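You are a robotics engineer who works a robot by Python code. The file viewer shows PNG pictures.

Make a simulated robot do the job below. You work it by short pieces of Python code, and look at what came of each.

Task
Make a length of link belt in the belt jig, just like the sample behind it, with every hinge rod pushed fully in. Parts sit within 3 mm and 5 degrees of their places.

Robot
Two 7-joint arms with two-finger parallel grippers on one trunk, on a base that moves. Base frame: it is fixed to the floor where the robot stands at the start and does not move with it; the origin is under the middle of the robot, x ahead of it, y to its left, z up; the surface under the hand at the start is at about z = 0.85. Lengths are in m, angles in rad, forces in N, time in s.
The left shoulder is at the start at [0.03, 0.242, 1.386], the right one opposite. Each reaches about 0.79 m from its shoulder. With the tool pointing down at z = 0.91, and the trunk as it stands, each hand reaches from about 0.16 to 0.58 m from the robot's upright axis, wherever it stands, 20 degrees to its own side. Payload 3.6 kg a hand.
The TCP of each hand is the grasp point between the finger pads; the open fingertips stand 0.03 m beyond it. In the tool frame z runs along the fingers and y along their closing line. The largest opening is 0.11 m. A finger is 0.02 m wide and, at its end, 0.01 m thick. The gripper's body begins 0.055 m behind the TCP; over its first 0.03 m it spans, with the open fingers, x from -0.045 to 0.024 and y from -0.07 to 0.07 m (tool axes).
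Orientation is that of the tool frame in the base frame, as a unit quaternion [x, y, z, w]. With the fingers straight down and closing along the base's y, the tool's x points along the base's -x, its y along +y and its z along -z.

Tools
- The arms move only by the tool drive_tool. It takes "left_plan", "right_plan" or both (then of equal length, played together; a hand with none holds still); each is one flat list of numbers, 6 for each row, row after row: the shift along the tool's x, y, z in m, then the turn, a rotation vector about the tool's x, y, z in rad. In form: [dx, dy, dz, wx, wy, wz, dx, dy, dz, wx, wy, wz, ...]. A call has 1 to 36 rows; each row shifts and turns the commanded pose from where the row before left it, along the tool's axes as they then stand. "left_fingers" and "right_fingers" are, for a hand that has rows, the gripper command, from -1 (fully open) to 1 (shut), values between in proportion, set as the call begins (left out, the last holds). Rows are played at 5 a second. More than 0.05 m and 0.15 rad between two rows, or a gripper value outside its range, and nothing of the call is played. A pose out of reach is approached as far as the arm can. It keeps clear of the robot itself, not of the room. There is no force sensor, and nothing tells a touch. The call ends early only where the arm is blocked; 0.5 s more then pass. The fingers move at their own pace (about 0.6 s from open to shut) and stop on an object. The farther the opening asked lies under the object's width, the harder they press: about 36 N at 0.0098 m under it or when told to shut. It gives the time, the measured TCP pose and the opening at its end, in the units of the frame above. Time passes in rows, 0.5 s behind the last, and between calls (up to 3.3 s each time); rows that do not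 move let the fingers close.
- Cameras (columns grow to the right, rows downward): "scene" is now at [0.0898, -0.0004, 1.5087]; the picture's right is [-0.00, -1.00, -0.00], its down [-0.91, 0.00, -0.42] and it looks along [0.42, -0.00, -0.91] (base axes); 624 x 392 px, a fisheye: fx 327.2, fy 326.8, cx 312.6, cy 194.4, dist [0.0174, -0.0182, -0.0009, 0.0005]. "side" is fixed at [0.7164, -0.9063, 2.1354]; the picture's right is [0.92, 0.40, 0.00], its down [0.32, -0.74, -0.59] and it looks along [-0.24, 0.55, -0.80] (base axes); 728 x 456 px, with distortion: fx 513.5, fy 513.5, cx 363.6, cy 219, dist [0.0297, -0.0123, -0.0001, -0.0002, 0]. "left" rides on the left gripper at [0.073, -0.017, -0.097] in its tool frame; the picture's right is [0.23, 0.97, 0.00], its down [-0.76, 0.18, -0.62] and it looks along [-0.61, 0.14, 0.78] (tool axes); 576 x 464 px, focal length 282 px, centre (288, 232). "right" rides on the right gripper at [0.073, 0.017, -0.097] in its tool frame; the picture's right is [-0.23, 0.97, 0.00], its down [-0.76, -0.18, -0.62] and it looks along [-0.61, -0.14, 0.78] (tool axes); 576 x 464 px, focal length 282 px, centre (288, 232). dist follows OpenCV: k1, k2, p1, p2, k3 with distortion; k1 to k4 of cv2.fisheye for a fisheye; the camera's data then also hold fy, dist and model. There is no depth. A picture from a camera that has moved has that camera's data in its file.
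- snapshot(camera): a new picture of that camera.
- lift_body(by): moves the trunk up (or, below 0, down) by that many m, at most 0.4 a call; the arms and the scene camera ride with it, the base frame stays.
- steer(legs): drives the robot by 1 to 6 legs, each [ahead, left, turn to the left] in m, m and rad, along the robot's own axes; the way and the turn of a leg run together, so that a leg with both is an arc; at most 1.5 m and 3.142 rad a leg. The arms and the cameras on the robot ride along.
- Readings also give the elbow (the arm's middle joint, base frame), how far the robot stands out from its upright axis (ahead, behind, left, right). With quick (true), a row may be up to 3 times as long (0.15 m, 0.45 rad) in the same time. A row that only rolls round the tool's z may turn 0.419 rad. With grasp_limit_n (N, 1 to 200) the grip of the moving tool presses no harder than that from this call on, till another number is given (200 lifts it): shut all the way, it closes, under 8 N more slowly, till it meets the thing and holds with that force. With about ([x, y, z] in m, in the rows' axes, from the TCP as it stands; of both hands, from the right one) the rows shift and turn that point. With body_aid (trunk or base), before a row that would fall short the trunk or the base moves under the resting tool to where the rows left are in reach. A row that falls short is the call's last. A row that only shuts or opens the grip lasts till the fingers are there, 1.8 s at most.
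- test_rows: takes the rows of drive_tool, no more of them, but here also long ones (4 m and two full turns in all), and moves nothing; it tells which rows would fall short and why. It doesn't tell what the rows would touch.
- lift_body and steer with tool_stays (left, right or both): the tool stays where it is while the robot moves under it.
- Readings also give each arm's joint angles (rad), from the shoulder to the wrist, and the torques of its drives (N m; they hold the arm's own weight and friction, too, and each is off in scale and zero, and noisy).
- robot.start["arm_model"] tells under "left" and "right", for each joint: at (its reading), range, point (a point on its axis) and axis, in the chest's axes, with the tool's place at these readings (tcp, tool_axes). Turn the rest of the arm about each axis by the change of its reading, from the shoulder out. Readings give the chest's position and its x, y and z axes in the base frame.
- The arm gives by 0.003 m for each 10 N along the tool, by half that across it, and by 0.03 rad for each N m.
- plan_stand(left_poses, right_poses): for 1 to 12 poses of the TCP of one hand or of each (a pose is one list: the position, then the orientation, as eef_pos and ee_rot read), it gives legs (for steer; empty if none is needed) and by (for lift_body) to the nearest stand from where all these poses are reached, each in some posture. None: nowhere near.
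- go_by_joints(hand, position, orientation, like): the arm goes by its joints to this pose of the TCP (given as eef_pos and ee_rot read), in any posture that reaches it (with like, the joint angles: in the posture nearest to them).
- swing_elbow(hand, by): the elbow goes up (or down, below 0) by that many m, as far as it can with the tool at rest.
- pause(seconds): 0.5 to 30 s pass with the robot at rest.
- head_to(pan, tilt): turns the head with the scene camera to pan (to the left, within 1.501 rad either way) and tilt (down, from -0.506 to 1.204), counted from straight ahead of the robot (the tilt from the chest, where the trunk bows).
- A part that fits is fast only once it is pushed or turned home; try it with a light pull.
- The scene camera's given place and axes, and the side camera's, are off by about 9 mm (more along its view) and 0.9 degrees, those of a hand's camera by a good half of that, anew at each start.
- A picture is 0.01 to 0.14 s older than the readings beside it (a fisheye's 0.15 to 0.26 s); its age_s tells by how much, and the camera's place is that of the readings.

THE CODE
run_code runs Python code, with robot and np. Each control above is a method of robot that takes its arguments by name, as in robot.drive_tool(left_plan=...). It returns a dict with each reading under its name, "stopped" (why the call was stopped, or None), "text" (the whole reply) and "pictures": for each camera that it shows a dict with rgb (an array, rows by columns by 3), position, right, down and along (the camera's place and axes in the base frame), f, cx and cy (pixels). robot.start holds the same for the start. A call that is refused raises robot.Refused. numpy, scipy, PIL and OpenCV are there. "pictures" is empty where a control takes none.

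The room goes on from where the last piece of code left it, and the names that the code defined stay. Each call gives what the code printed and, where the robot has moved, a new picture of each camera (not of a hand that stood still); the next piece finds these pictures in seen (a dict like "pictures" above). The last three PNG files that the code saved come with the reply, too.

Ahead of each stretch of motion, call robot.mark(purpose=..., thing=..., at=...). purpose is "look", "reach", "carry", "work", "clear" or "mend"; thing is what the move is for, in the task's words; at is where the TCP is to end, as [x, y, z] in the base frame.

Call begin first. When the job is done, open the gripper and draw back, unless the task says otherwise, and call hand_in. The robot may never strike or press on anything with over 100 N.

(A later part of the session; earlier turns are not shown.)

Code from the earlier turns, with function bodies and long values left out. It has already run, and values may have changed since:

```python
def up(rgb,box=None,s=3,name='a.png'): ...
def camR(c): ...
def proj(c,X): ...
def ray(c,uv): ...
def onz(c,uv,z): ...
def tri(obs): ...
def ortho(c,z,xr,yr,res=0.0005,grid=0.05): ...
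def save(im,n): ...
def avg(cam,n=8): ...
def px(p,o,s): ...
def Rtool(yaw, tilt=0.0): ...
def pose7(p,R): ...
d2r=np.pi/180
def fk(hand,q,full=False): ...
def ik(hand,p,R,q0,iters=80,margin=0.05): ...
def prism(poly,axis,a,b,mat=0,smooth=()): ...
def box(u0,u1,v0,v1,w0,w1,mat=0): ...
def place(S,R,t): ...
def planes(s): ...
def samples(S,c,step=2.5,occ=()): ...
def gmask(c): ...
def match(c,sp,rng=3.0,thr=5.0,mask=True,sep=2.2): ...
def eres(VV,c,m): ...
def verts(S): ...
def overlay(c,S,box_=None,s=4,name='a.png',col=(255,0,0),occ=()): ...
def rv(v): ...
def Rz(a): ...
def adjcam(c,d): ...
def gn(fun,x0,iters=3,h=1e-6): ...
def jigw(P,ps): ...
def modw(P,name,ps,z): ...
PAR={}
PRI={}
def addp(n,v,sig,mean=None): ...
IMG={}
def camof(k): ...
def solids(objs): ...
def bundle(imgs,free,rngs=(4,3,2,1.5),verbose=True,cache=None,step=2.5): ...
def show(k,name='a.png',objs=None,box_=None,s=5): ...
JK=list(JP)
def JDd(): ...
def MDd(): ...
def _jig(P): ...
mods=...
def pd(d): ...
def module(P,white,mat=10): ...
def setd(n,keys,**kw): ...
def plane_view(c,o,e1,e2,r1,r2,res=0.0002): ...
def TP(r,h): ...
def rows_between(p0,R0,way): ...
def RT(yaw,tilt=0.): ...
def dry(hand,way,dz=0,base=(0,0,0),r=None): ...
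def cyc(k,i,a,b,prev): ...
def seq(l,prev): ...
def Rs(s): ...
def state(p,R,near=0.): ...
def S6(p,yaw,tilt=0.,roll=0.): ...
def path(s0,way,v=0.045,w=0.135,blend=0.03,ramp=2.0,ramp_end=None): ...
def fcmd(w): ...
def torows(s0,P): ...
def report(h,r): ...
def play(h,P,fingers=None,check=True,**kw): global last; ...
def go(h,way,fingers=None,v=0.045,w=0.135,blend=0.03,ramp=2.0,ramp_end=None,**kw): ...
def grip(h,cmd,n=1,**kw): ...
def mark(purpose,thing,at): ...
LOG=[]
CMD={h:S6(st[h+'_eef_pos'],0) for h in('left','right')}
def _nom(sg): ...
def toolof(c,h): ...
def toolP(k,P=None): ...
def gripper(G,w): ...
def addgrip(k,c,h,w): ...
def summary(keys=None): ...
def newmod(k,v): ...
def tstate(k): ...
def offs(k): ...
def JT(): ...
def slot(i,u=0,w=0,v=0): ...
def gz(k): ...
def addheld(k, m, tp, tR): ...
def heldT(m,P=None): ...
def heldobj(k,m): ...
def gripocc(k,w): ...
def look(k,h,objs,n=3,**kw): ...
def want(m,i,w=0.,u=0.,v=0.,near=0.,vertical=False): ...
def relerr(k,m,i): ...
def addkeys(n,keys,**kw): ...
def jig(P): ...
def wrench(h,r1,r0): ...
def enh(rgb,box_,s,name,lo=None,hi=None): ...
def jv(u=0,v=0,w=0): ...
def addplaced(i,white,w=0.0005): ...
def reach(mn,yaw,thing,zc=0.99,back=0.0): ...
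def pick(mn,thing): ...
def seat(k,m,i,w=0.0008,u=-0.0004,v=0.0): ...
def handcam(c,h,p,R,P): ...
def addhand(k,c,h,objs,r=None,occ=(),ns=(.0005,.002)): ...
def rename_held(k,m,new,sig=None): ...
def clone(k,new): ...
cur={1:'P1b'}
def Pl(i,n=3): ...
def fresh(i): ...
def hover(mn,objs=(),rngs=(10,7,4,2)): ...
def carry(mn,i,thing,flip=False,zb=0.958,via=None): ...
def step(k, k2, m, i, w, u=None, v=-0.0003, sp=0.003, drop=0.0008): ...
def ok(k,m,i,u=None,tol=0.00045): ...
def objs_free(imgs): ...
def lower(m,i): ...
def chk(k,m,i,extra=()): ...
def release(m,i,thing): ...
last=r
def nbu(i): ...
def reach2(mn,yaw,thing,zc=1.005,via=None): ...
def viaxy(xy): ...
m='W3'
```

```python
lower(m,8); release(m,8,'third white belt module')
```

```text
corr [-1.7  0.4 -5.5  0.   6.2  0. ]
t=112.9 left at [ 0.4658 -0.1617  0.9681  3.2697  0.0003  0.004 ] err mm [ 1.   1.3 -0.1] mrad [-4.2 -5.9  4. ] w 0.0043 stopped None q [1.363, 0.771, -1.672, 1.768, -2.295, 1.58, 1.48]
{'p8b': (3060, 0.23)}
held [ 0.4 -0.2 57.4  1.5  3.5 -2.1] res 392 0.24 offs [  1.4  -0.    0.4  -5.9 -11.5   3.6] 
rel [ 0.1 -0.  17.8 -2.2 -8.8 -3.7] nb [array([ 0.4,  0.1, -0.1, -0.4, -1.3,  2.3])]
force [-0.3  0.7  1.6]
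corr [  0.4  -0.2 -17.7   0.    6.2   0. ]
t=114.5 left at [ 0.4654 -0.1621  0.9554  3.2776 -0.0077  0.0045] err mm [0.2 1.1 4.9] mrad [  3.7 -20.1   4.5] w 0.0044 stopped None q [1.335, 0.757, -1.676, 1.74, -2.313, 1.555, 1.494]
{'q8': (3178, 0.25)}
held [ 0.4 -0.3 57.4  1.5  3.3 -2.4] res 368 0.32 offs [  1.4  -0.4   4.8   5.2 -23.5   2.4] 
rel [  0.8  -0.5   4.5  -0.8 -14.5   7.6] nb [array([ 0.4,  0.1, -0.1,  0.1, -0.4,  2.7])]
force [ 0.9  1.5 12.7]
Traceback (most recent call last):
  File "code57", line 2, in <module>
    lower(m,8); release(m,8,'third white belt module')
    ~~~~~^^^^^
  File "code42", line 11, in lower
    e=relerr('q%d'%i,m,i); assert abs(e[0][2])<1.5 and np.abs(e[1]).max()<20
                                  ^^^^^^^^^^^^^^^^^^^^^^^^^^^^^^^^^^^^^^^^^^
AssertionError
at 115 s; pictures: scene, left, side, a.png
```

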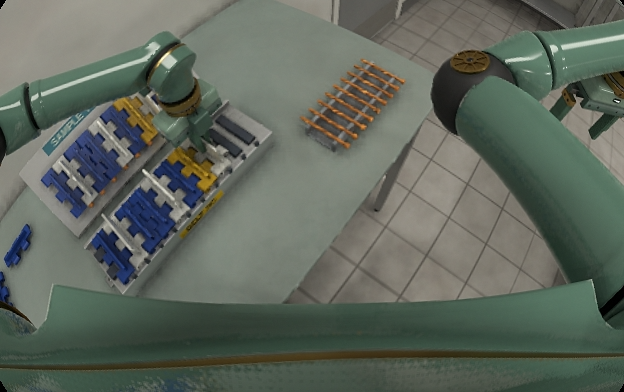

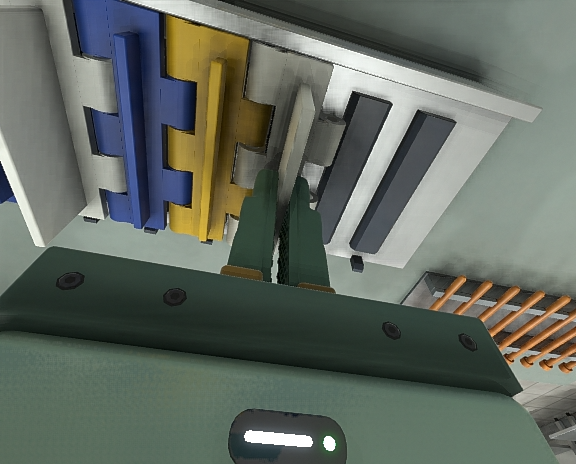

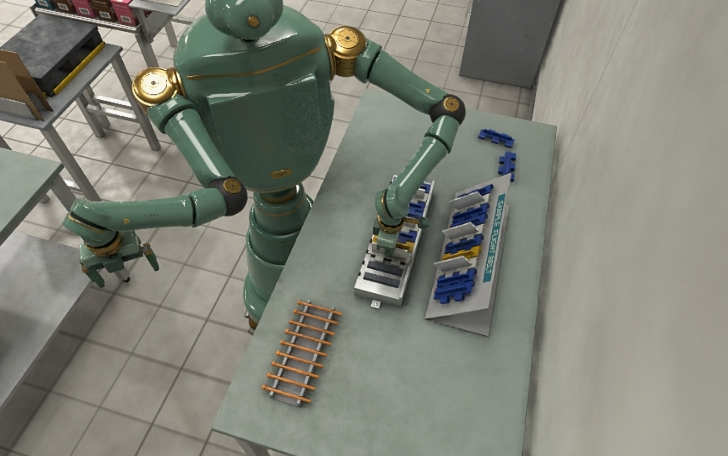

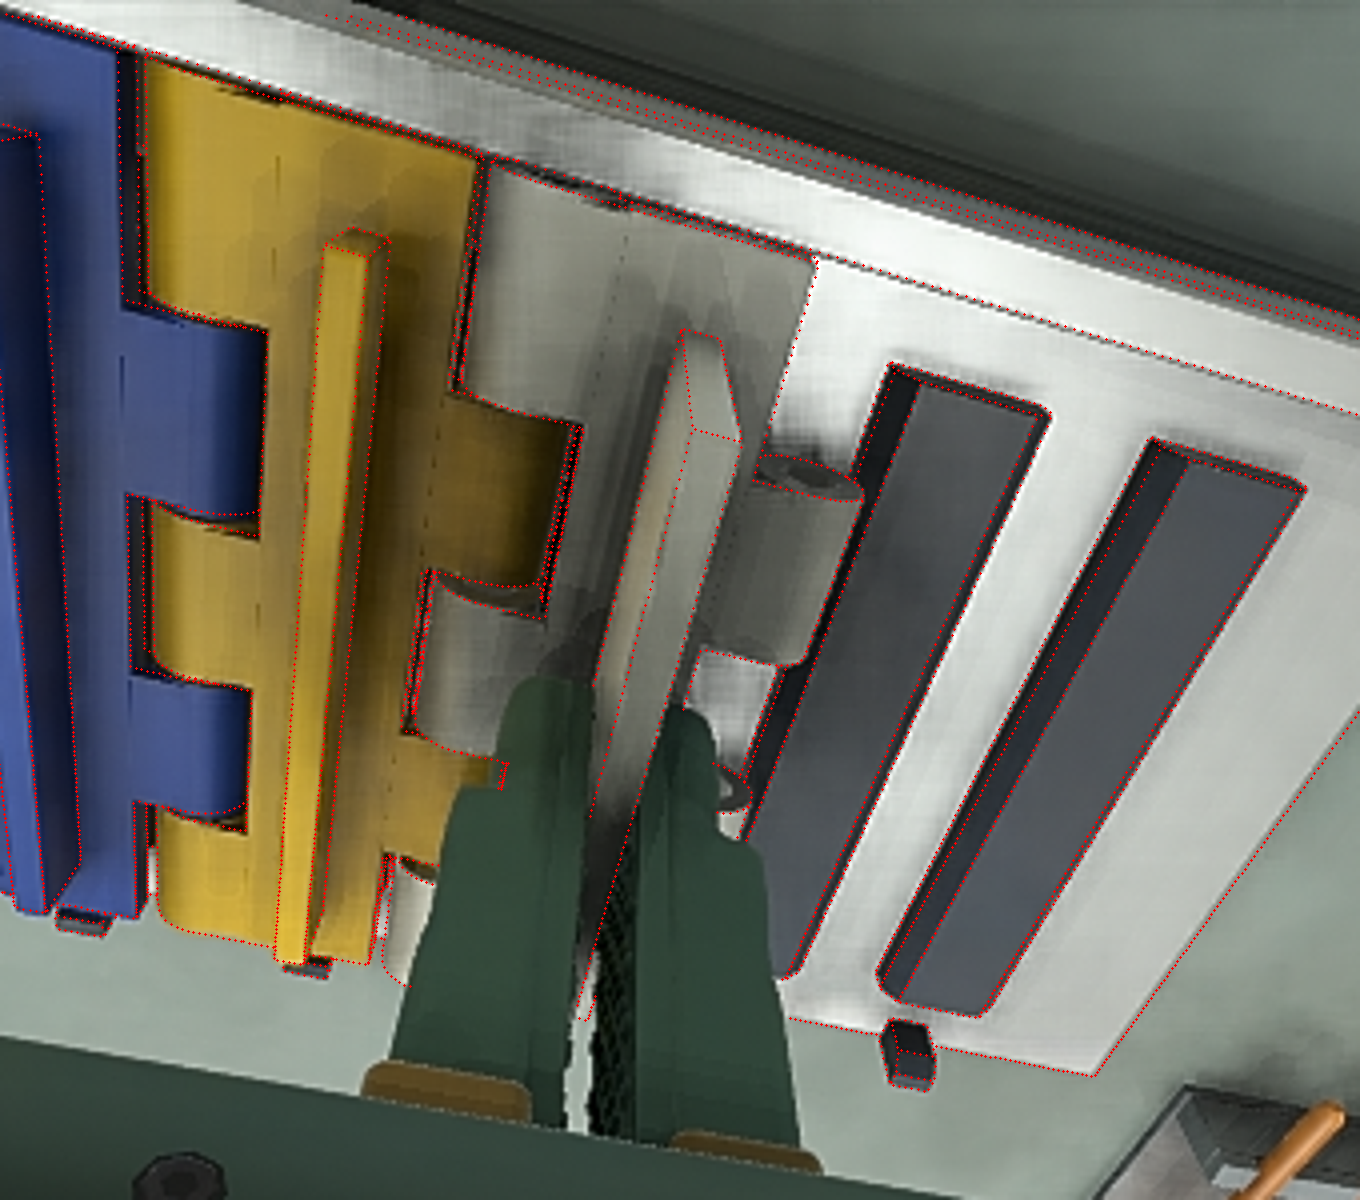

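```python
mark('mend','third white belt module',want(m,8,0))
a=CMD['left']+jv(-0.0011,0.0002,0.0052); a[3]-=0.003
go('left',[a],v=0.006,ramp=1)
chk('q8b',m,8); print('force',np.round(wrench('left',LOG[-1][2],IMG['p8']['r'])[2],1))
e=relerr('q8b',m,8)
if e[0][0]<0.5:
    mark('carry','third white belt module',want(m,8,0))
    step('q8b','q8c',m,8,0.0001,-0.0004,drop=0.0003)
```

```text
t=115.4 left at [ 0.4643 -0.1612  0.9558  3.2697  0.0125  0.0072] err mm [0.2 2.  0.1] mrad [-1.2  0.1  7.2] w 0.0043 stopped None q [1.33, 0.77, -1.667, 1.747, -2.293, 1.548, 1.477]
{'q8b': (3058, 0.24)}
held [ 0.5 -0.3 57.4  1.6  3.3 -2.5] res 364 0.31 offs [ 1.7  1.1  0.1 -1.  -3.5  6.2] 
rel [-0.8  0.8  5.  -4.5  5.6 -1.5] nb [array([ 0.1,  0.2, -0. ,  1.1, -2.4,  0.3])]
force [ 0.2 -0.1 -0. ]
corr [ 0.4 -1.3 -4.9  0.  -3.9 -3.2]
t=116.5 left at [ 0.4659 -0.1607  0.9515  3.2697  0.0082  0.0035] err mm [1.4 3.7 0.7] mrad [-1.2 -0.3  6.7] w 0.0043 stopped None q [1.326, 0.757, -1.672, 1.73, -2.297, 1.548, 1.475]
{'q8c': (3182, 0.24)}
held [ 0.5 -0.3 57.4  1.8  3.6 -2.6] res 361 0.31 offs [ 2.5  0.9  1.2 -1.1 -4.7  3.1] 
rel [ 0.5 -0.4  1.2  1.9  0.1 -1.6] nb [array([ 0.1,  0.1,  0. ,  0.8, -1.8, -0.1])]
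force [ 0.3 -0.1  0.4]
at 116 s; pictures: scene, left, side, a.png
```

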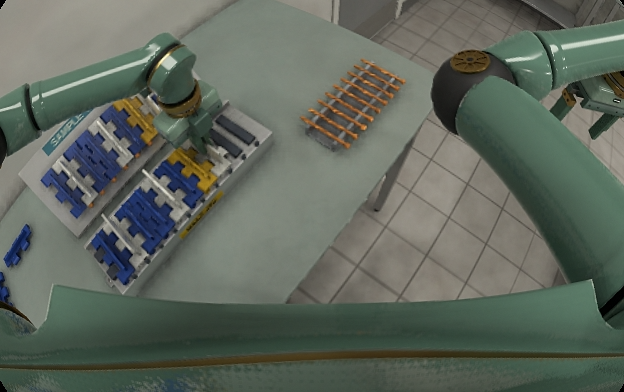

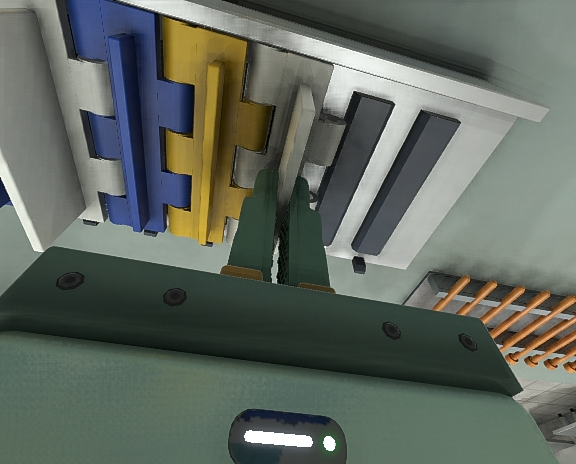

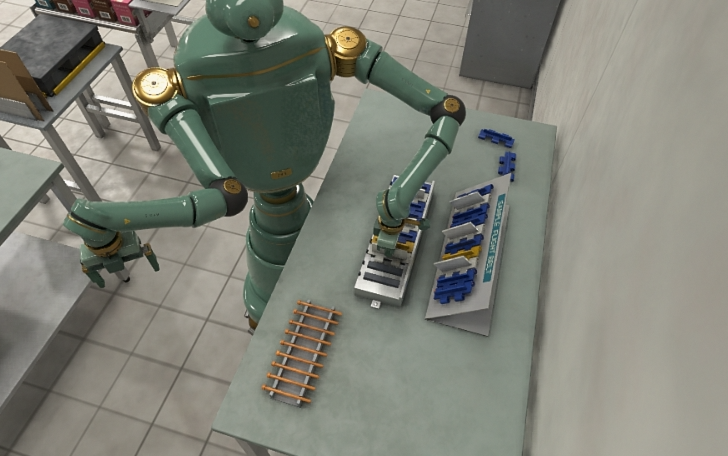

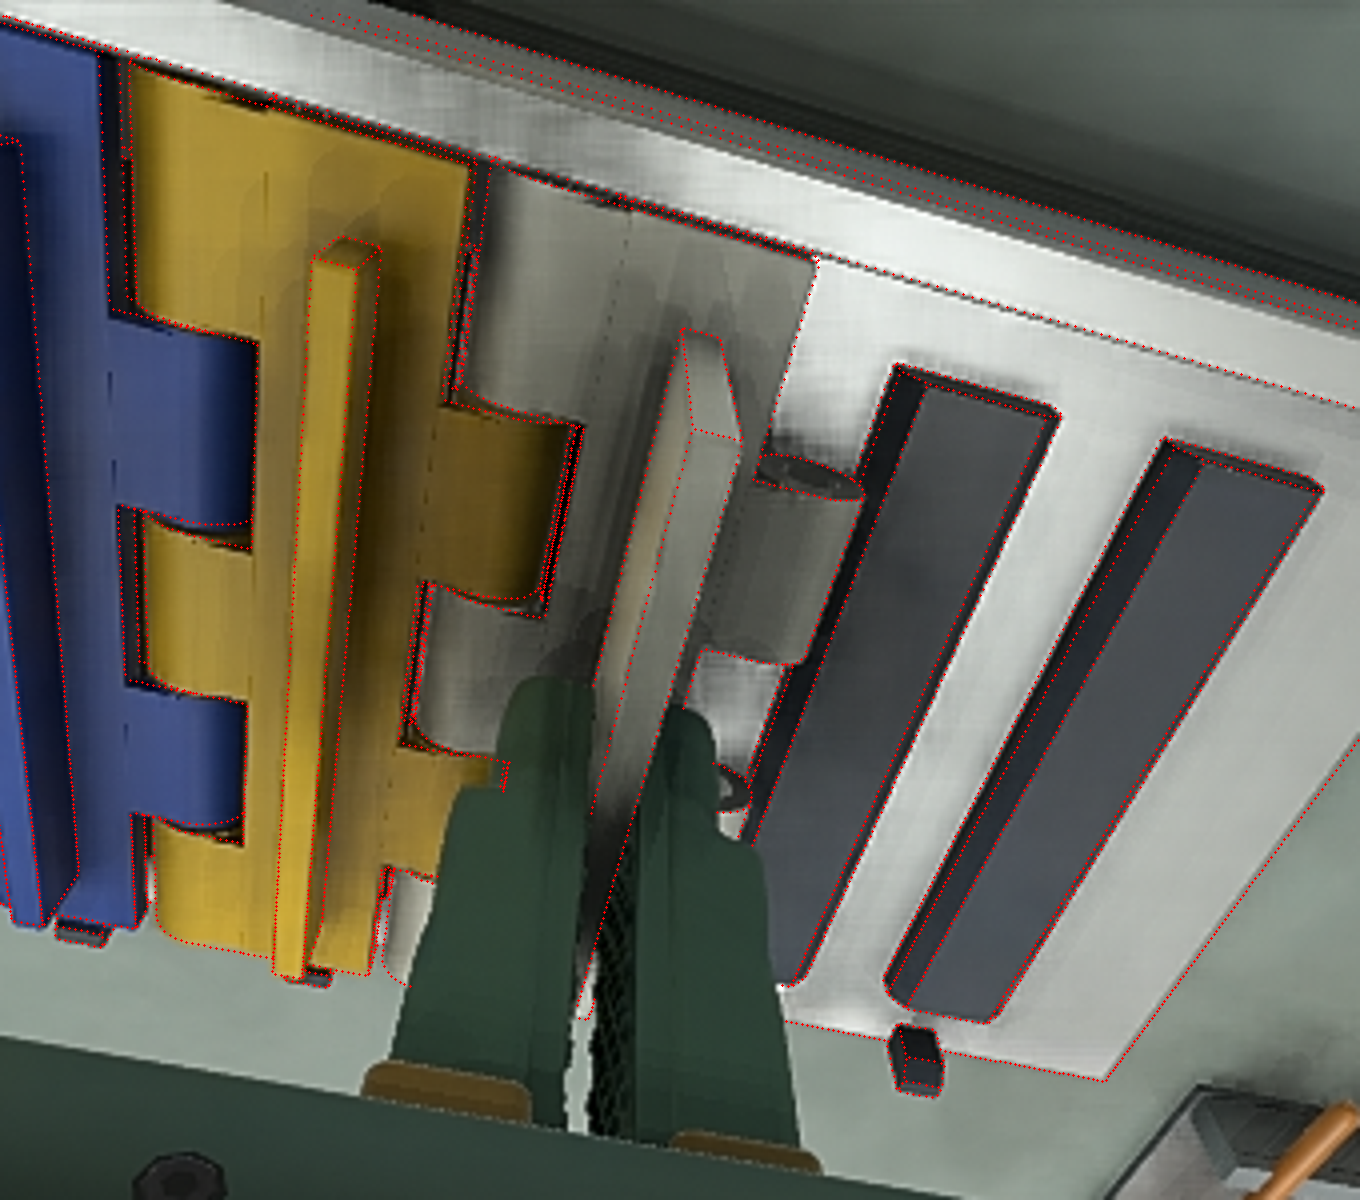

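```python
release(m,8,'third white belt module')
reach2('Bf',100,'fifth blue belt module',via=(0.49,0.24),zc=1.008); hover('Bf')
```

```text
t=117.0 left at [ 0.4656 -0.1604  0.951   3.2697  0.0082  0.0035] err mm [1.1 4.  0.2] mrad [-1.2 -0.3  6.7] w 0.022 stopped None q [1.326, 0.757, -1.672, 1.731, -2.299, 1.546, 1.477]
{'e8': (3124, 0.25)}
placed [ 0.6  0.5  1.3  4.3 -1.7  1.9] nb [ 0.1  0.2  0.1  0.1 -1.3 -0.1]
t=121.1 left at [ 0.6756  0.3516  0.9263  1.7478 -0.0044 -0.001 ] err mm [1.6 1.6 0.1] mrad [ 2.4 -4.4 -1. ] w 0.022 stopped None q [1.244, 1.552, -1.984, 1.016, -1.363, 1.061, -1.606]
{'h_Bf': (153, 0.4)}
moved mm [-0.0738  4.6276 -4.2705] offs [ 1.2905 -0.6654  0.1601 -0.3601 -1.3976 -0.648 ]
at 121 s; pictures: scene, left, side, b.png, a.png
```

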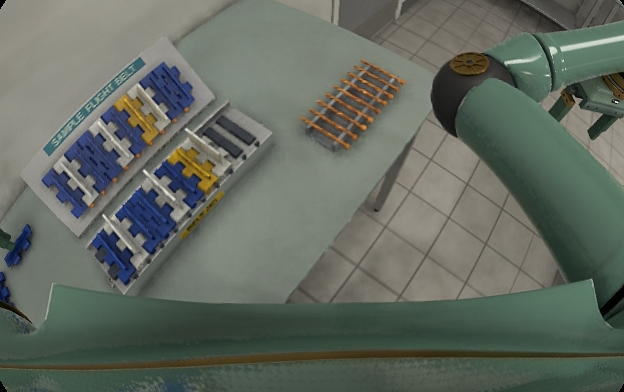

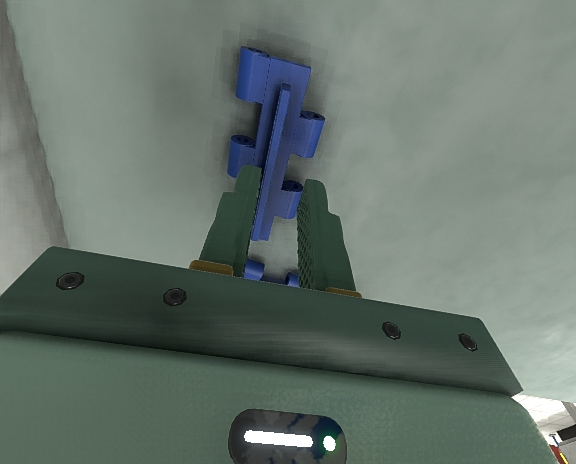

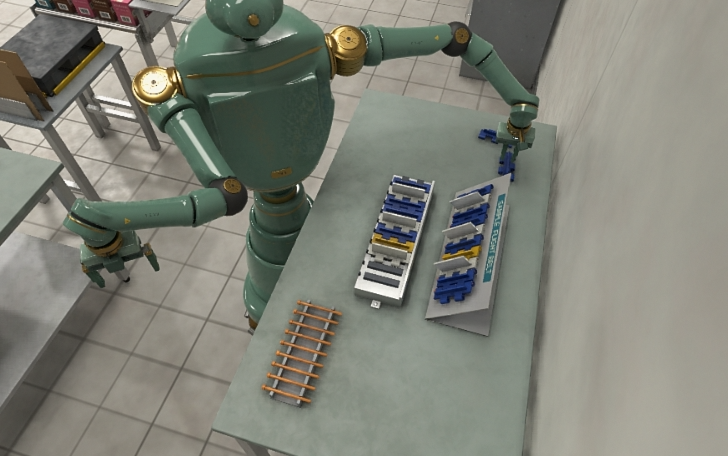

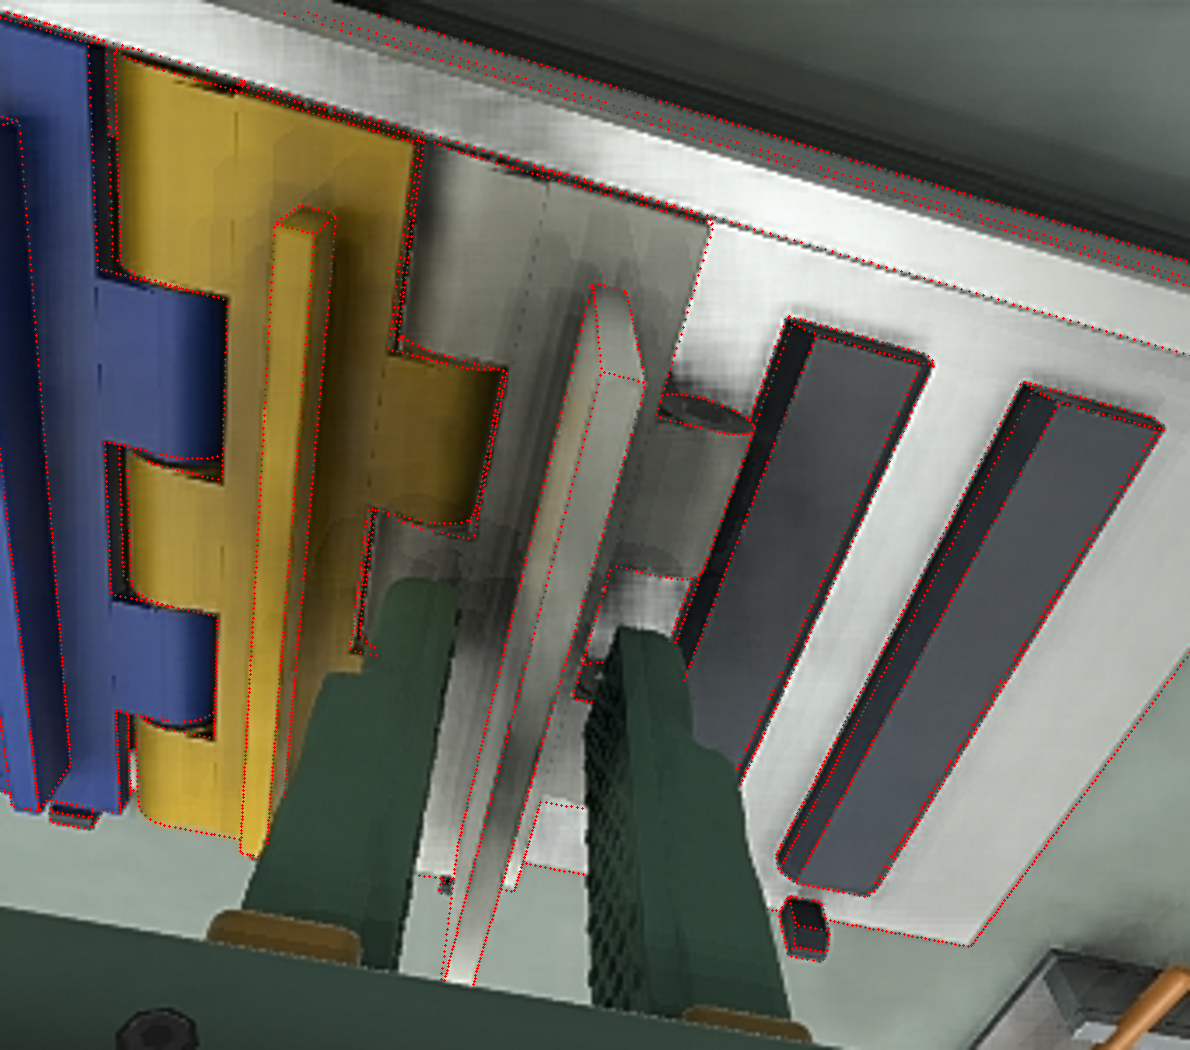

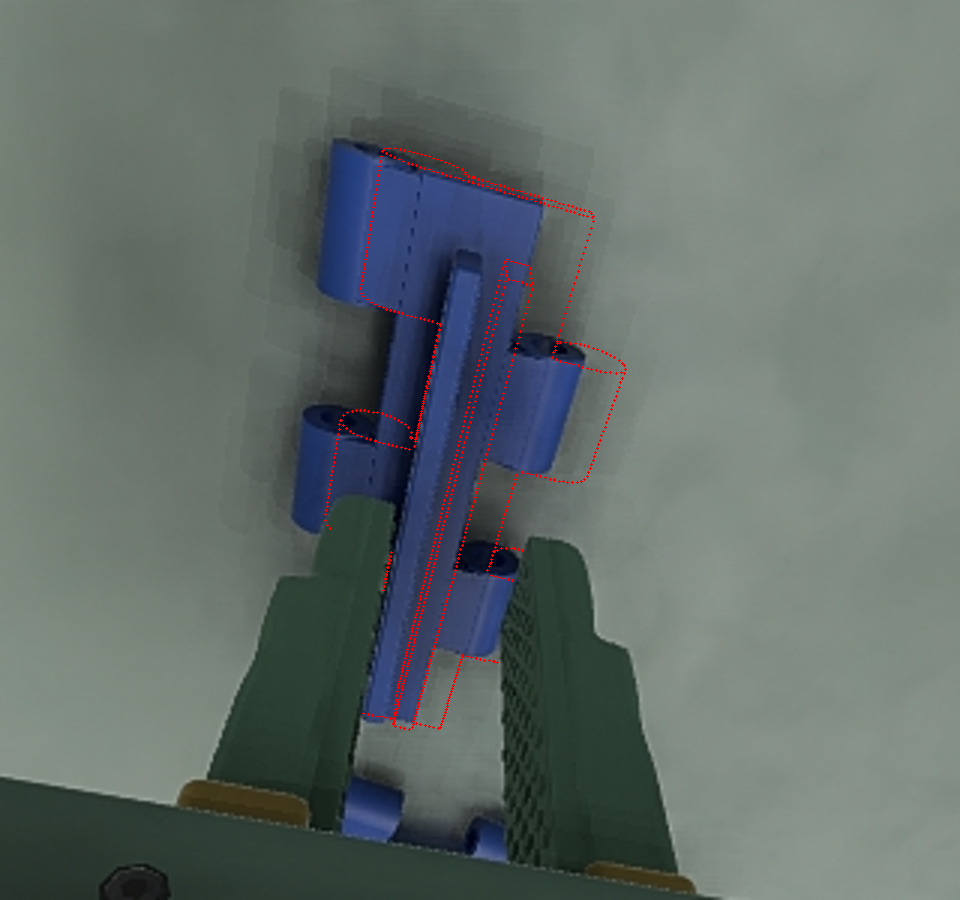

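```python
PAR['Bf'][:]=[0.6825,0.356,-1.390]
bundle(['h_Bf'],['Bf'],(8,5,3,2)); bundle(['h_Bf'],['Bf','n_h_Bf'],(2,1.5)); print(PAR['Bf'],offs('h_Bf')*1000,PAR['Be']); show('h_Bf','a.png',box_=(130,0,450,300),s=3)
IMG['h_W3']['objs']=['W3','Be']; PAR['Be'][:]=[0.6143,0.4741,3.119]; bundle(['h_W3'],['Be'],(6,4,2,1.5)); print(PAR['Be'])
```

```text
{'h_Bf': (412, 0.3)}
{'h_Bf': (406, 0.29)}
[ 0.6814  0.3563 -1.3859] [ 1.2858 -0.6665  0.2993 -0.3615 -1.4379 -0.4884] [0.6136 0.4748 3.1193]
{'h_W3': (880, 0.21)}
[0.6147 0.4764 3.1224]
at 121 s; pictures: a.png
```

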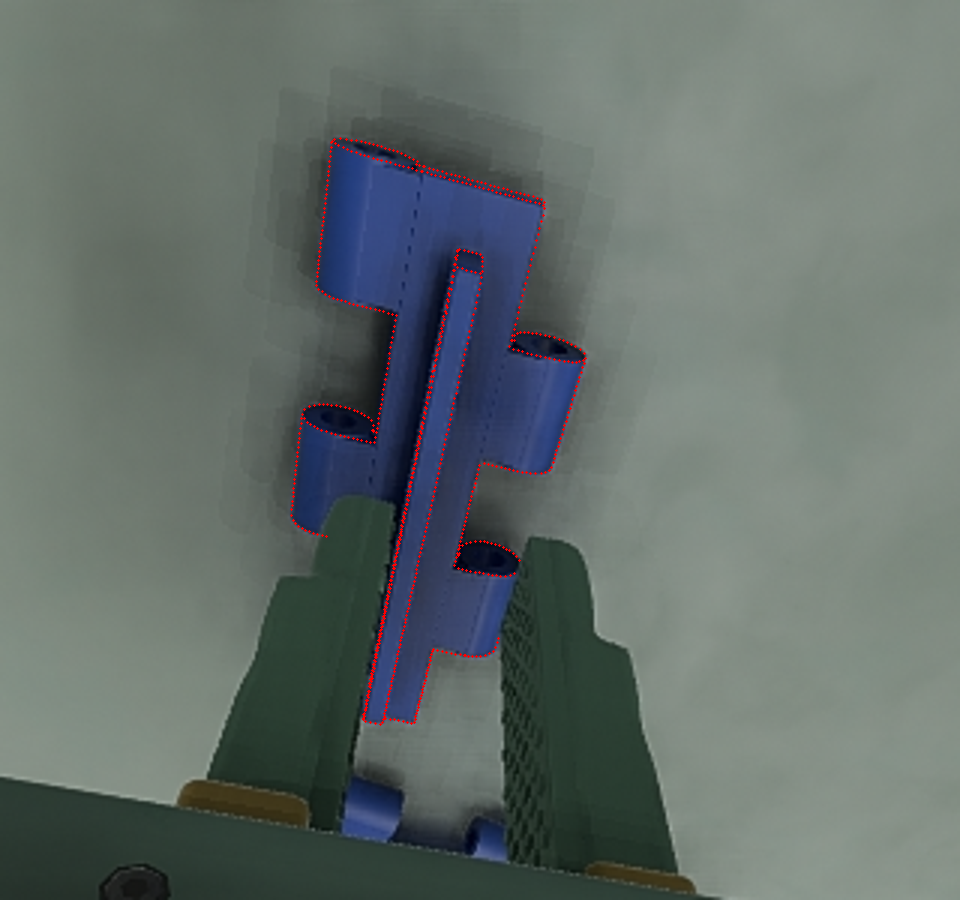

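```python
def lower(m,i):
    k='p%d'%i; w=0.0172
    for s in 'bcd':
        u=nbu(i)-0.0001
        if ok(k,m,i,u,0.00035) and k!='p%d'%i: break
        step(k,'p%d%s'%(i,s),m,i,w,u,drop=0.003,sp=0.004); k='p%d%s'%(i,s); w=max(w-0.0005,0.0164)
    assert ok(k,m,i,u,0.0005)
    e=relerr(k,m,i)[0]/1000; c=CMD['left']; du=min(0,u-e[0]); dv=-0.0001-e[1]
    go('left',[c+jv(du,dv*0.5,0.0105-e[2]),c+jv(min(du,-0.0006-e[0]),dv,0.0068-e[2]),c+jv(min(du,-0.0006-e[0]),dv,-0.0001-e[2])],v=0.003,blend=0.001,ramp=1)
    chk('q%d'%i,m,i); print('force',np.round(wrench('left',LOG[-1][2],IMG['p%d'%i]['r'])[2],1)); show('q%d'%i,'a.png',box_=(130,0,470,300),s=4)
    e=relerr('q%d'%i,m,i); assert abs(e[0][2])<1.6 and np.abs(e[1]).max()<20
m='Bf'; pick(m,'fifth blue belt module'); carry(m,9,'fifth blue belt module',flip=True,zb=0.962,via=viaxy((0.47,0.26)))
```

```text
t=121.9 left at [ 0.6805  0.3573  0.8961  1.7577 -0.0013  0.0015] err mm [0.1 0.5 0.2] mrad [ 2.  -1.3  1.5] w 0.022 stopped None q [1.115, 1.435, -2.021, 0.848, -1.121, 0.993, -1.716]
t=122.5 left at [ 0.6803  0.3577  0.8961  1.7577 -0.0041  0.0018] err mm [-0.1  0.9  0.2] mrad [ 2.  -4.1  1.8] w 0.0034 stopped None q [1.114, 1.436, -2.021, 0.848, -1.115, 0.991, -1.719]
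t=127.7 left at [ 0.4713 -0.1983  0.9612  3.2717 -0.0017  0.0041] err mm [-0.2  2.9 -0. ] mrad [-2.2 -1.7  4.1] w 0.0034 stopped None q [1.4, 0.649, -1.728, 1.6, -2.218, 1.518, 1.464]
{'p9': (2353, 0.26)}
held [ -0.7  -0.1  48.    1.  -15.9  -1.8] res 358 0.24 offs [ 1.1  2.2  0.5 -4.3 -2.4  6.6] 
rel [ 0.5  1.3 20.3 -5.5 13.6 -2.6] nb [array([ 0.4,  0.1,  0.5, -4.3, -0.8,  0.5])]
at 128 s; pictures: scene, left, side, a.png
```

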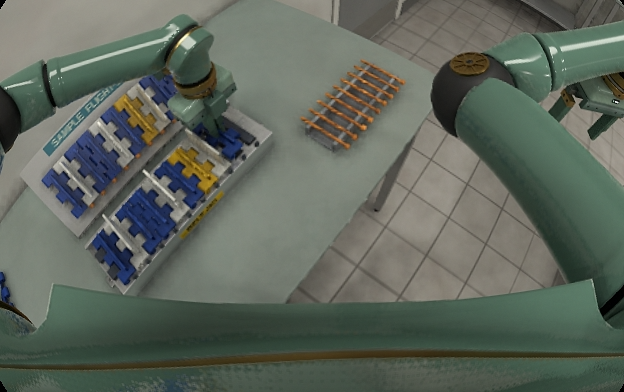

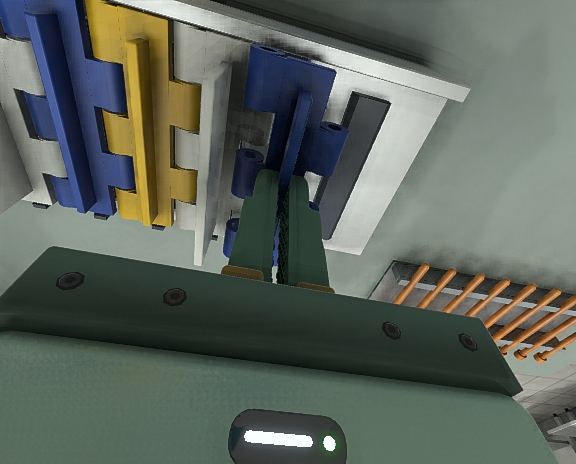

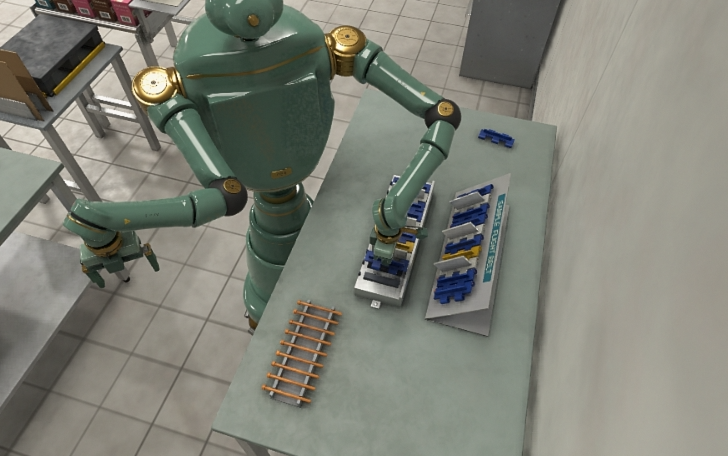

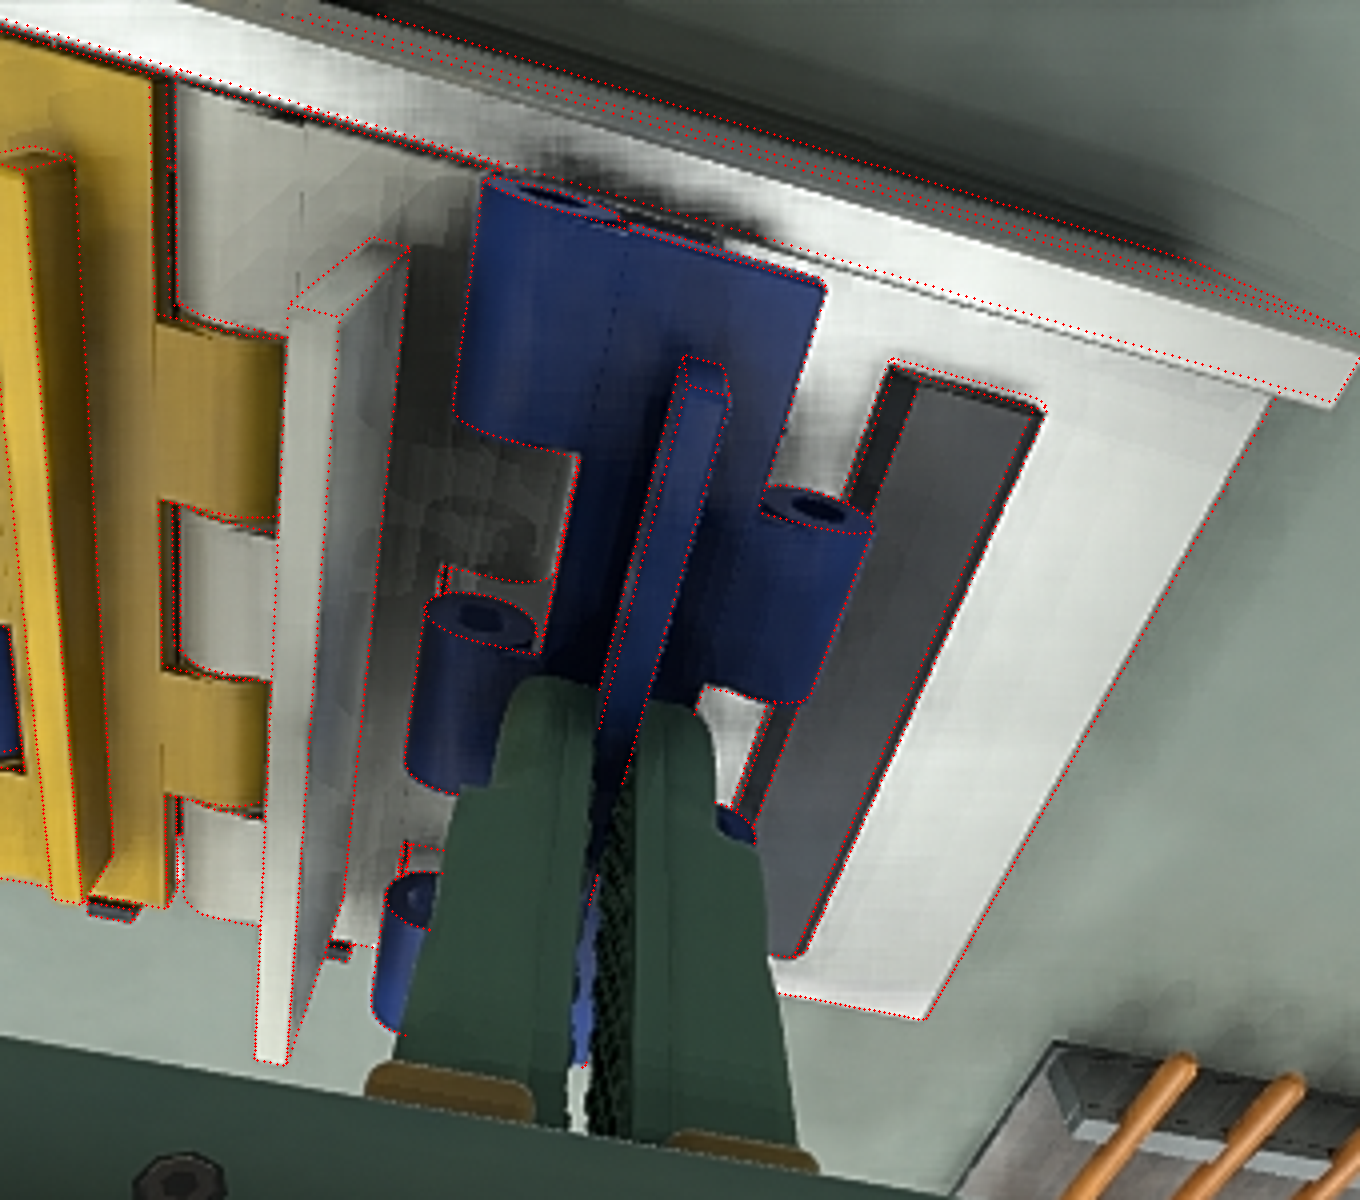

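```python
def jig(P):
    S=[box(P['u0'],P['fu']+2e-4,P['v0'],P['v1'],-P['th'],0,1),prism([(P['fu'],-P['th']),(P['u1'],-P['th']),(P['u1'],P['fh2']),(P['fu2'],P['fh2']),(P['fu'],P['fh'])],1,P['v0'],P['v1'],3)]
    for i in range(10):
        v=(4.5-i)*P['p']; S.append(prism([(v-P['bw'],0),(v+P['bw'],0),(v+P['bw'],P['bh']),(v+P['bw2'],P['bh2']),(v-P['bw2'],P['bh2']),(v-P['bw'],P['bh'])],0,-P['bl'],P['bl'],2))
        S.append(prism([(P['pu0'],0),(P['pu1'],0),(P['pu1'],P['ph1']),(P['pu2'],P['ph']),(P['pu0'],P['ph'])],1,v-P['pw'],v+P['pw'],2))
    for sg in(-1,1): S.append(box(sg*P['ku']-P['kl'],sg*P['ku']+P['kl'],P['kv0'],P['kv1'],0,P['kh'],2))
    return S
setd('JD',JK,u1=(.0664,.001),fu2=(.0609,.0001),fu=(.0606,.0001),fh=(.0135,.001),fh2=(.014,.001))
PAR['n_p9'][:]=0
B3=['s_left','p1','e1','p2','p4','p5','p7','t1','p8','p9']
for k in ('p4','p5','p8','p9'): bundle([k],['n_'+k],(3,2),verbose=False)
fr=[d for d in objs_free(B3) if d not in('MD','jig','tz','m_left','k_left') and d not in mods]
sd=bundle(B3,fr,(2,1.5,1.2)); summary(['n_p9','hd_Bf',cur[8]]); print(relerr('p9',m,9))
show('p9','a.png',box_=(130,0,470,300),s=4); show('p7','b.png',box_=(0,130,300,300),s=5);
```

```text
{'s_left': (3132, 0.22), 'p1': (2592, 0.14), 'e1': (2562, 0.14), 'p2': (3233, 0.14), 'p4': (4424, 0.16), 'p5': (4058, 0.18), 'p7': (3817, 0.18), 't1': (4569, 0.17), 'p8': (3350, 0.18), 'p9': (2700, 0.2)}
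{'p': 38.1, 'bl': 49.8, 'bw': 11.1, 'bh': 4.5, 'u0': -65.2, 'u1': 67.1, 'v0': -213.4, 'v1': 213.8, 'th': 42.0, 'pu0': -66.1, 'pu1': -60.2, 'pw': 3.8, 'ph': 13.0, 'fu': 60.6, 'fh': 13.1, 'ku': 24.0, 'kl': 10.5, 'kv0': 184.4, 'kv1': 208.1, 'kh': 11.8, 'bw2': 8.0, 'bh2': 7.7, 'fu2': 60.8, 'fh2': 14.3, 'pu2': -63.1, 'ph1': 9.3}
{'L': 59.5, 'dw': 10.8, 'dt': 5.6, 'R': 7.4, 'hp': 19.1, 'k0': 11.5, 'k1': 12.5, 'k2': 35.5, 'k3': 36.4, 'rl': 49.7, 'rw': 2.2, 'rh': 13.7, 'fl': 49.7, 'fw': 2.3, 'fh': 39.6}
n_p9 [ 2.9  1.1 -0.2  0.2  2.7  0.4]
hd_Bf [ -0.7  -0.1  47.9   0.9 -14.2  -1.9]
P8x [ 0.4  0.1  0.4 -1.4 -0.1  1.2]
(array([ 1.1383,  1.1667, 20.3665]), array([-1.2321, 17.7111, -0.9331]))
at 128 s; pictures: a.png, b.png
```

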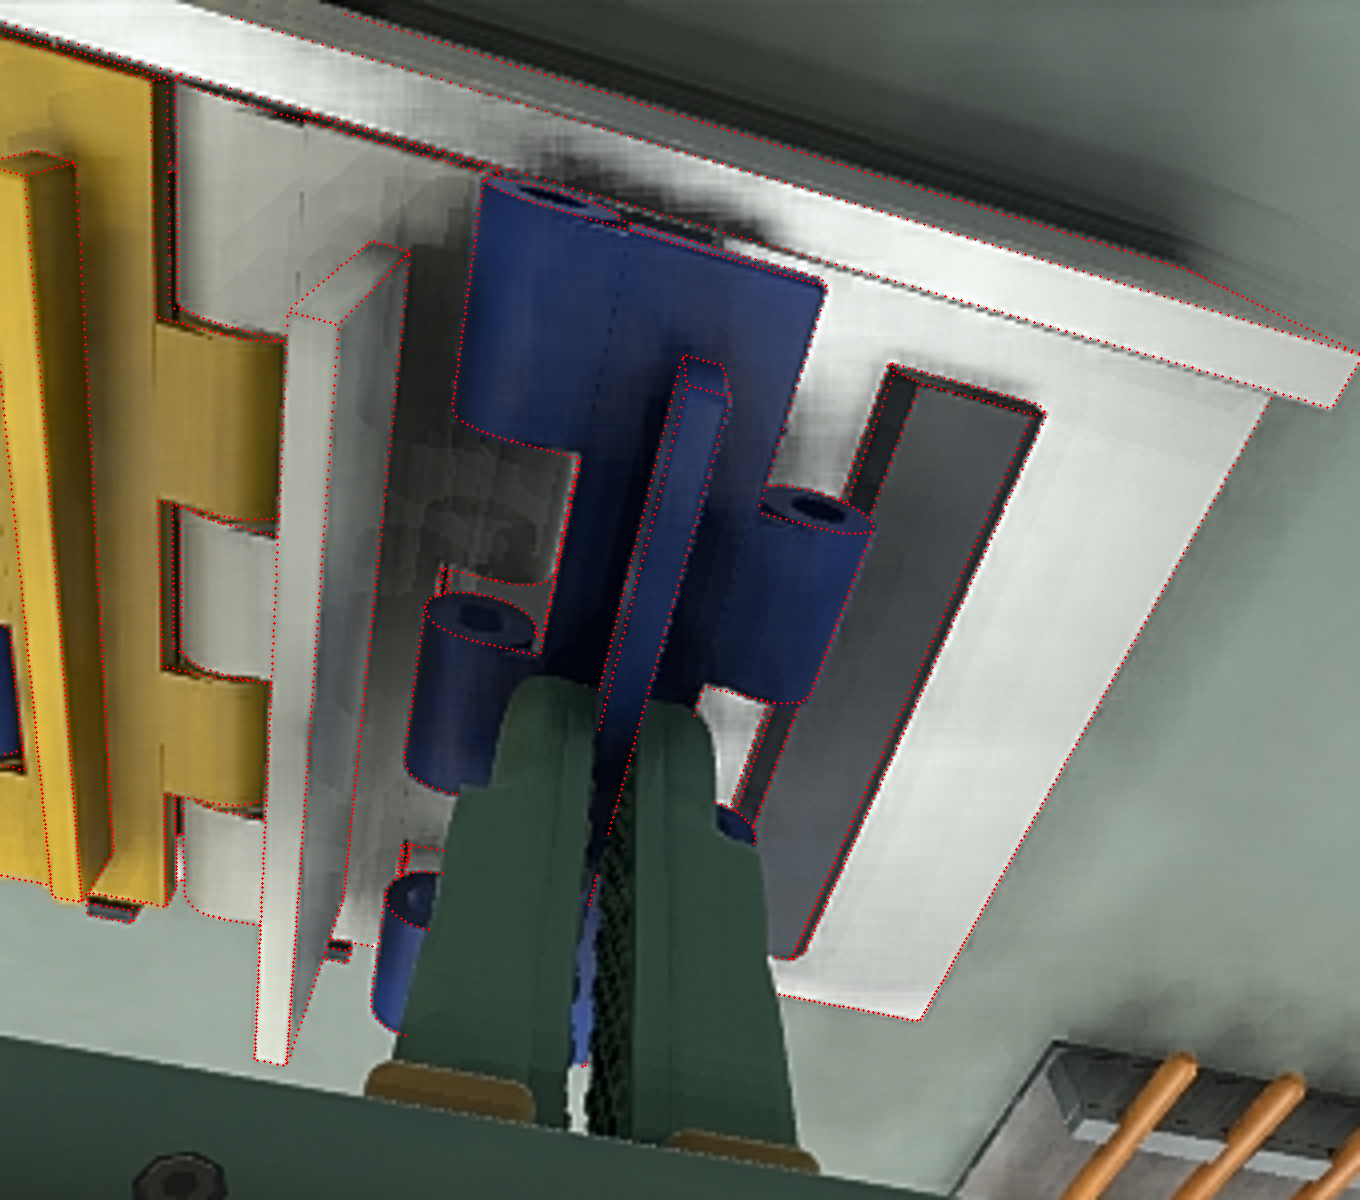

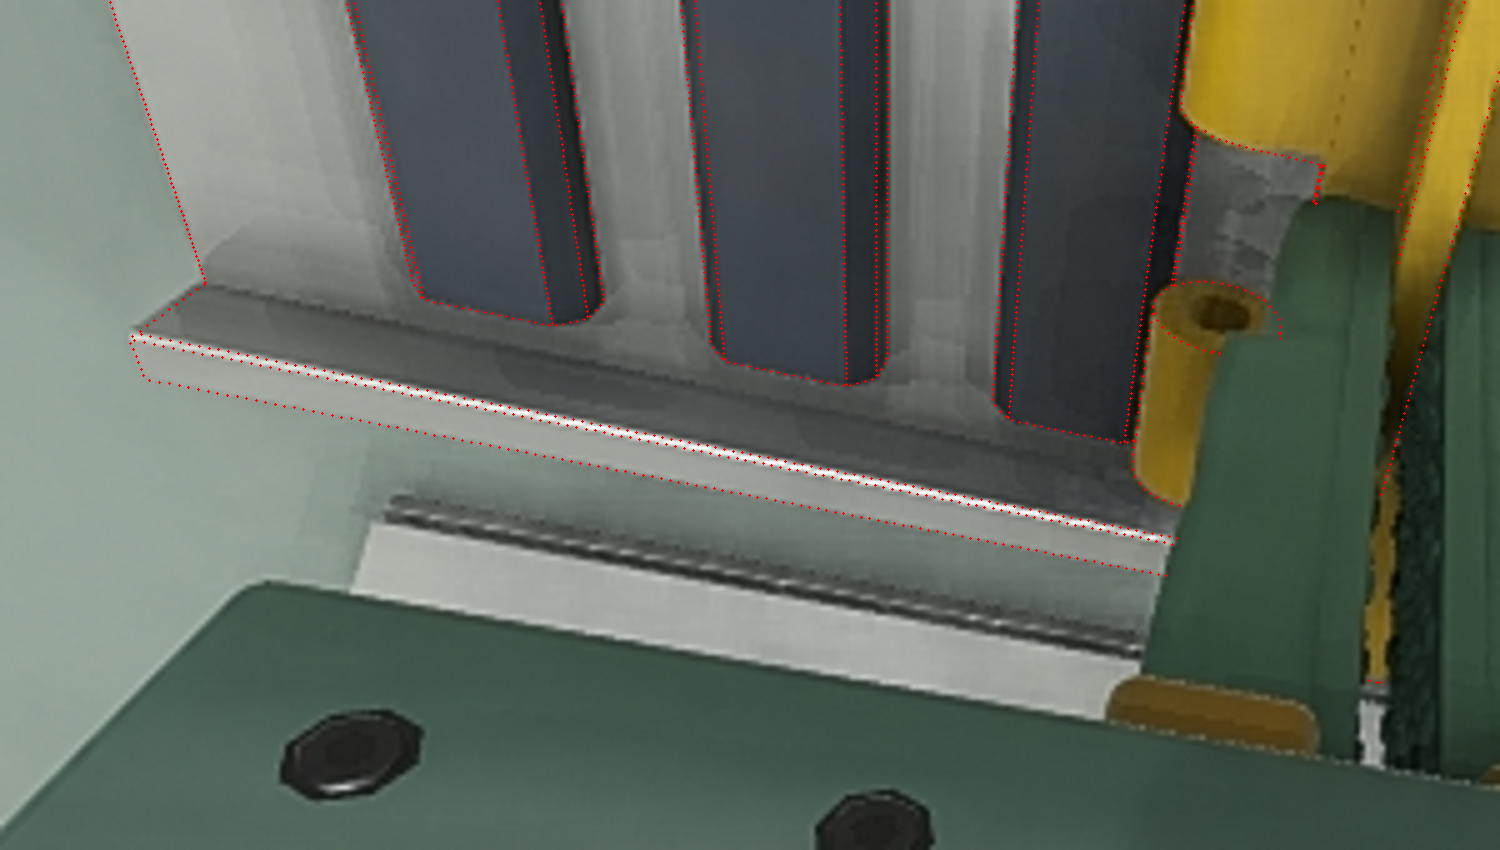

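```python
def look(k,h,objs,n=3,ns=(.002,.003),**kw):
    c=avg(h,n); addhand(k,c,h,objs,ns=ns,**kw); IMG[k]['occ']=[gripocc(k,last[h+'_width'])]; return c
def hover(mn,objs=(),rngs=(12,10,7,4,2)):
    k='h_'+mn; look(k,'left',[mn]+list(objs),ns=(.0005,.002)); old=PAR[mn].copy()
    bundle([k],[mn],rngs,verbose=False); bundle([k],[mn,'n_'+k],(2,1.5)); print('moved mm',(PAR[mn]-old)*1000,'offs',offs(k)*1000); show(k,'a.png',box_=(130,0,450,300),s=3); return k
PRI['n_p9'][1][:3]=0.002; bundle(['p9'],['n_p9',cur[8]],(1.5,1.2)); print(relerr('p9',m,9),PAR[cur[8]]*1000)
lower(m,9); release(m,9,'fifth blue belt module')
```

```text
{'p9': (2715, 0.18)}
(array([ 1.1623,  1.1816, 20.3722]), array([-1.5115, 18.2873, -1.0239])) [ 0.4614  0.0973  0.3734 -1.2646  0.3408  1.0644]
corr [ -1.5  -1.7  -3.2   0.  -12.8   0. ]
t=129.0 left at [ 0.4701 -0.2017  0.9587  3.2716 -0.0137  0.0049] err mm [0.1 1.2 0.7] mrad [-2.3 -0.9  4.9] w 0.0034 stopped None q [1.396, 0.637, -1.733, 1.597, -2.232, 1.518, 1.478]
{'p9b': (2752, 0.24)}
held [ -0.7  -0.2  47.9   0.9 -14.2  -2.2] res 358 0.32 offs [ 1.5  1.2  0.8 -4.3  3.4  3.9] 
rel [-0.6 -1.1 17.6 -3.1  4.8 -2.1] nb [array([ 0.5,  0.1,  0.5, -0.7,  0.1,  0.8])]
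force [-0.3 -0.8 -0.9]
corr [ 0.4  0.8 -0.9  0.  -3.4  0. ]
t=129.5 left at [ 0.4703 -0.1986  0.9585  3.2716 -0.0137  0.0049] err mm [-0.1  3.5  1.4] mrad [-2.3  2.5  4.9] w 0.0034 stopped None q [1.395, 0.641, -1.733, 1.599, -2.234, 1.515, 1.478]
{'p9c': (2945, 0.2)}
held [ -0.7  -0.2  47.9   1.  -14.3  -2.3] res 366 0.28 offs [ 2.1  1.3  1.2 -2.8  9.4  4.1] 
rel [ 0.4 -0.3 17.1 -3.2  7.4 -0.6] nb [array([ 0.5,  0.1,  0.6, -0.9, -0.4,  1.3])]
force [-0.2  0.1 -0.1]
t=131.5 left at [ 0.4704 -0.1984  0.9404  3.2717 -0.016   0.001 ] err mm [1.  3.6 0.5] mrad [-2.2  0.2  1. ] w 0.0034 stopped None q [1.361, 0.625, -1.738, 1.573, -2.251, 1.489, 1.489]
{'q9': (2926, 0.22)}
held [ -0.6  -0.1  47.9   0.9 -14.2  -2.2] res 319 0.39 offs [ 1.5  1.6  1.2 -3.   4.9  0.3] 
rel [-0.9  0.5 -0.2  0.6  3.  -0.8] nb [array([ 0.1,  0.1,  0.3, -1.7, -0. , -1.8])]
force [ 0.4 -1.7  1.9]
t=132.0 left at [ 0.4685 -0.1989  0.9394  3.2717 -0.016   0.001 ] err mm [-0.9  3.1 -0.5] mrad [-2.2  0.2  1. ] w 0.0218 stopped None q [1.36, 0.625, -1.74, 1.573, -2.251, 1.489, 1.491]
{'e9': (2204, 0.23)}
placed [-0.9  0.6  1.7 -0.4  1.2 -0.8] nb [-1.  -0.   1.   0.   1.8 -2.4]
Traceback (most recent call last):
  File "code63", line 8, in <module>
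    lower(m,9); release(m,9,'fifth blue belt module')
                ~~~~~~~^^^^^^^^^^^^^^^^^^^^^^^^^^^^^^
  File "code43", line 17, in release
    assert abs(d[2])<1.5 and np.abs(d[3:]).max()<25
           ^^^^^^^^^^^^^^^^^^^^^^^^^^^^^^^^^^^^^^^^
AssertionError
at 132 s; pictures: scene, left, side, a.png, b.png
```

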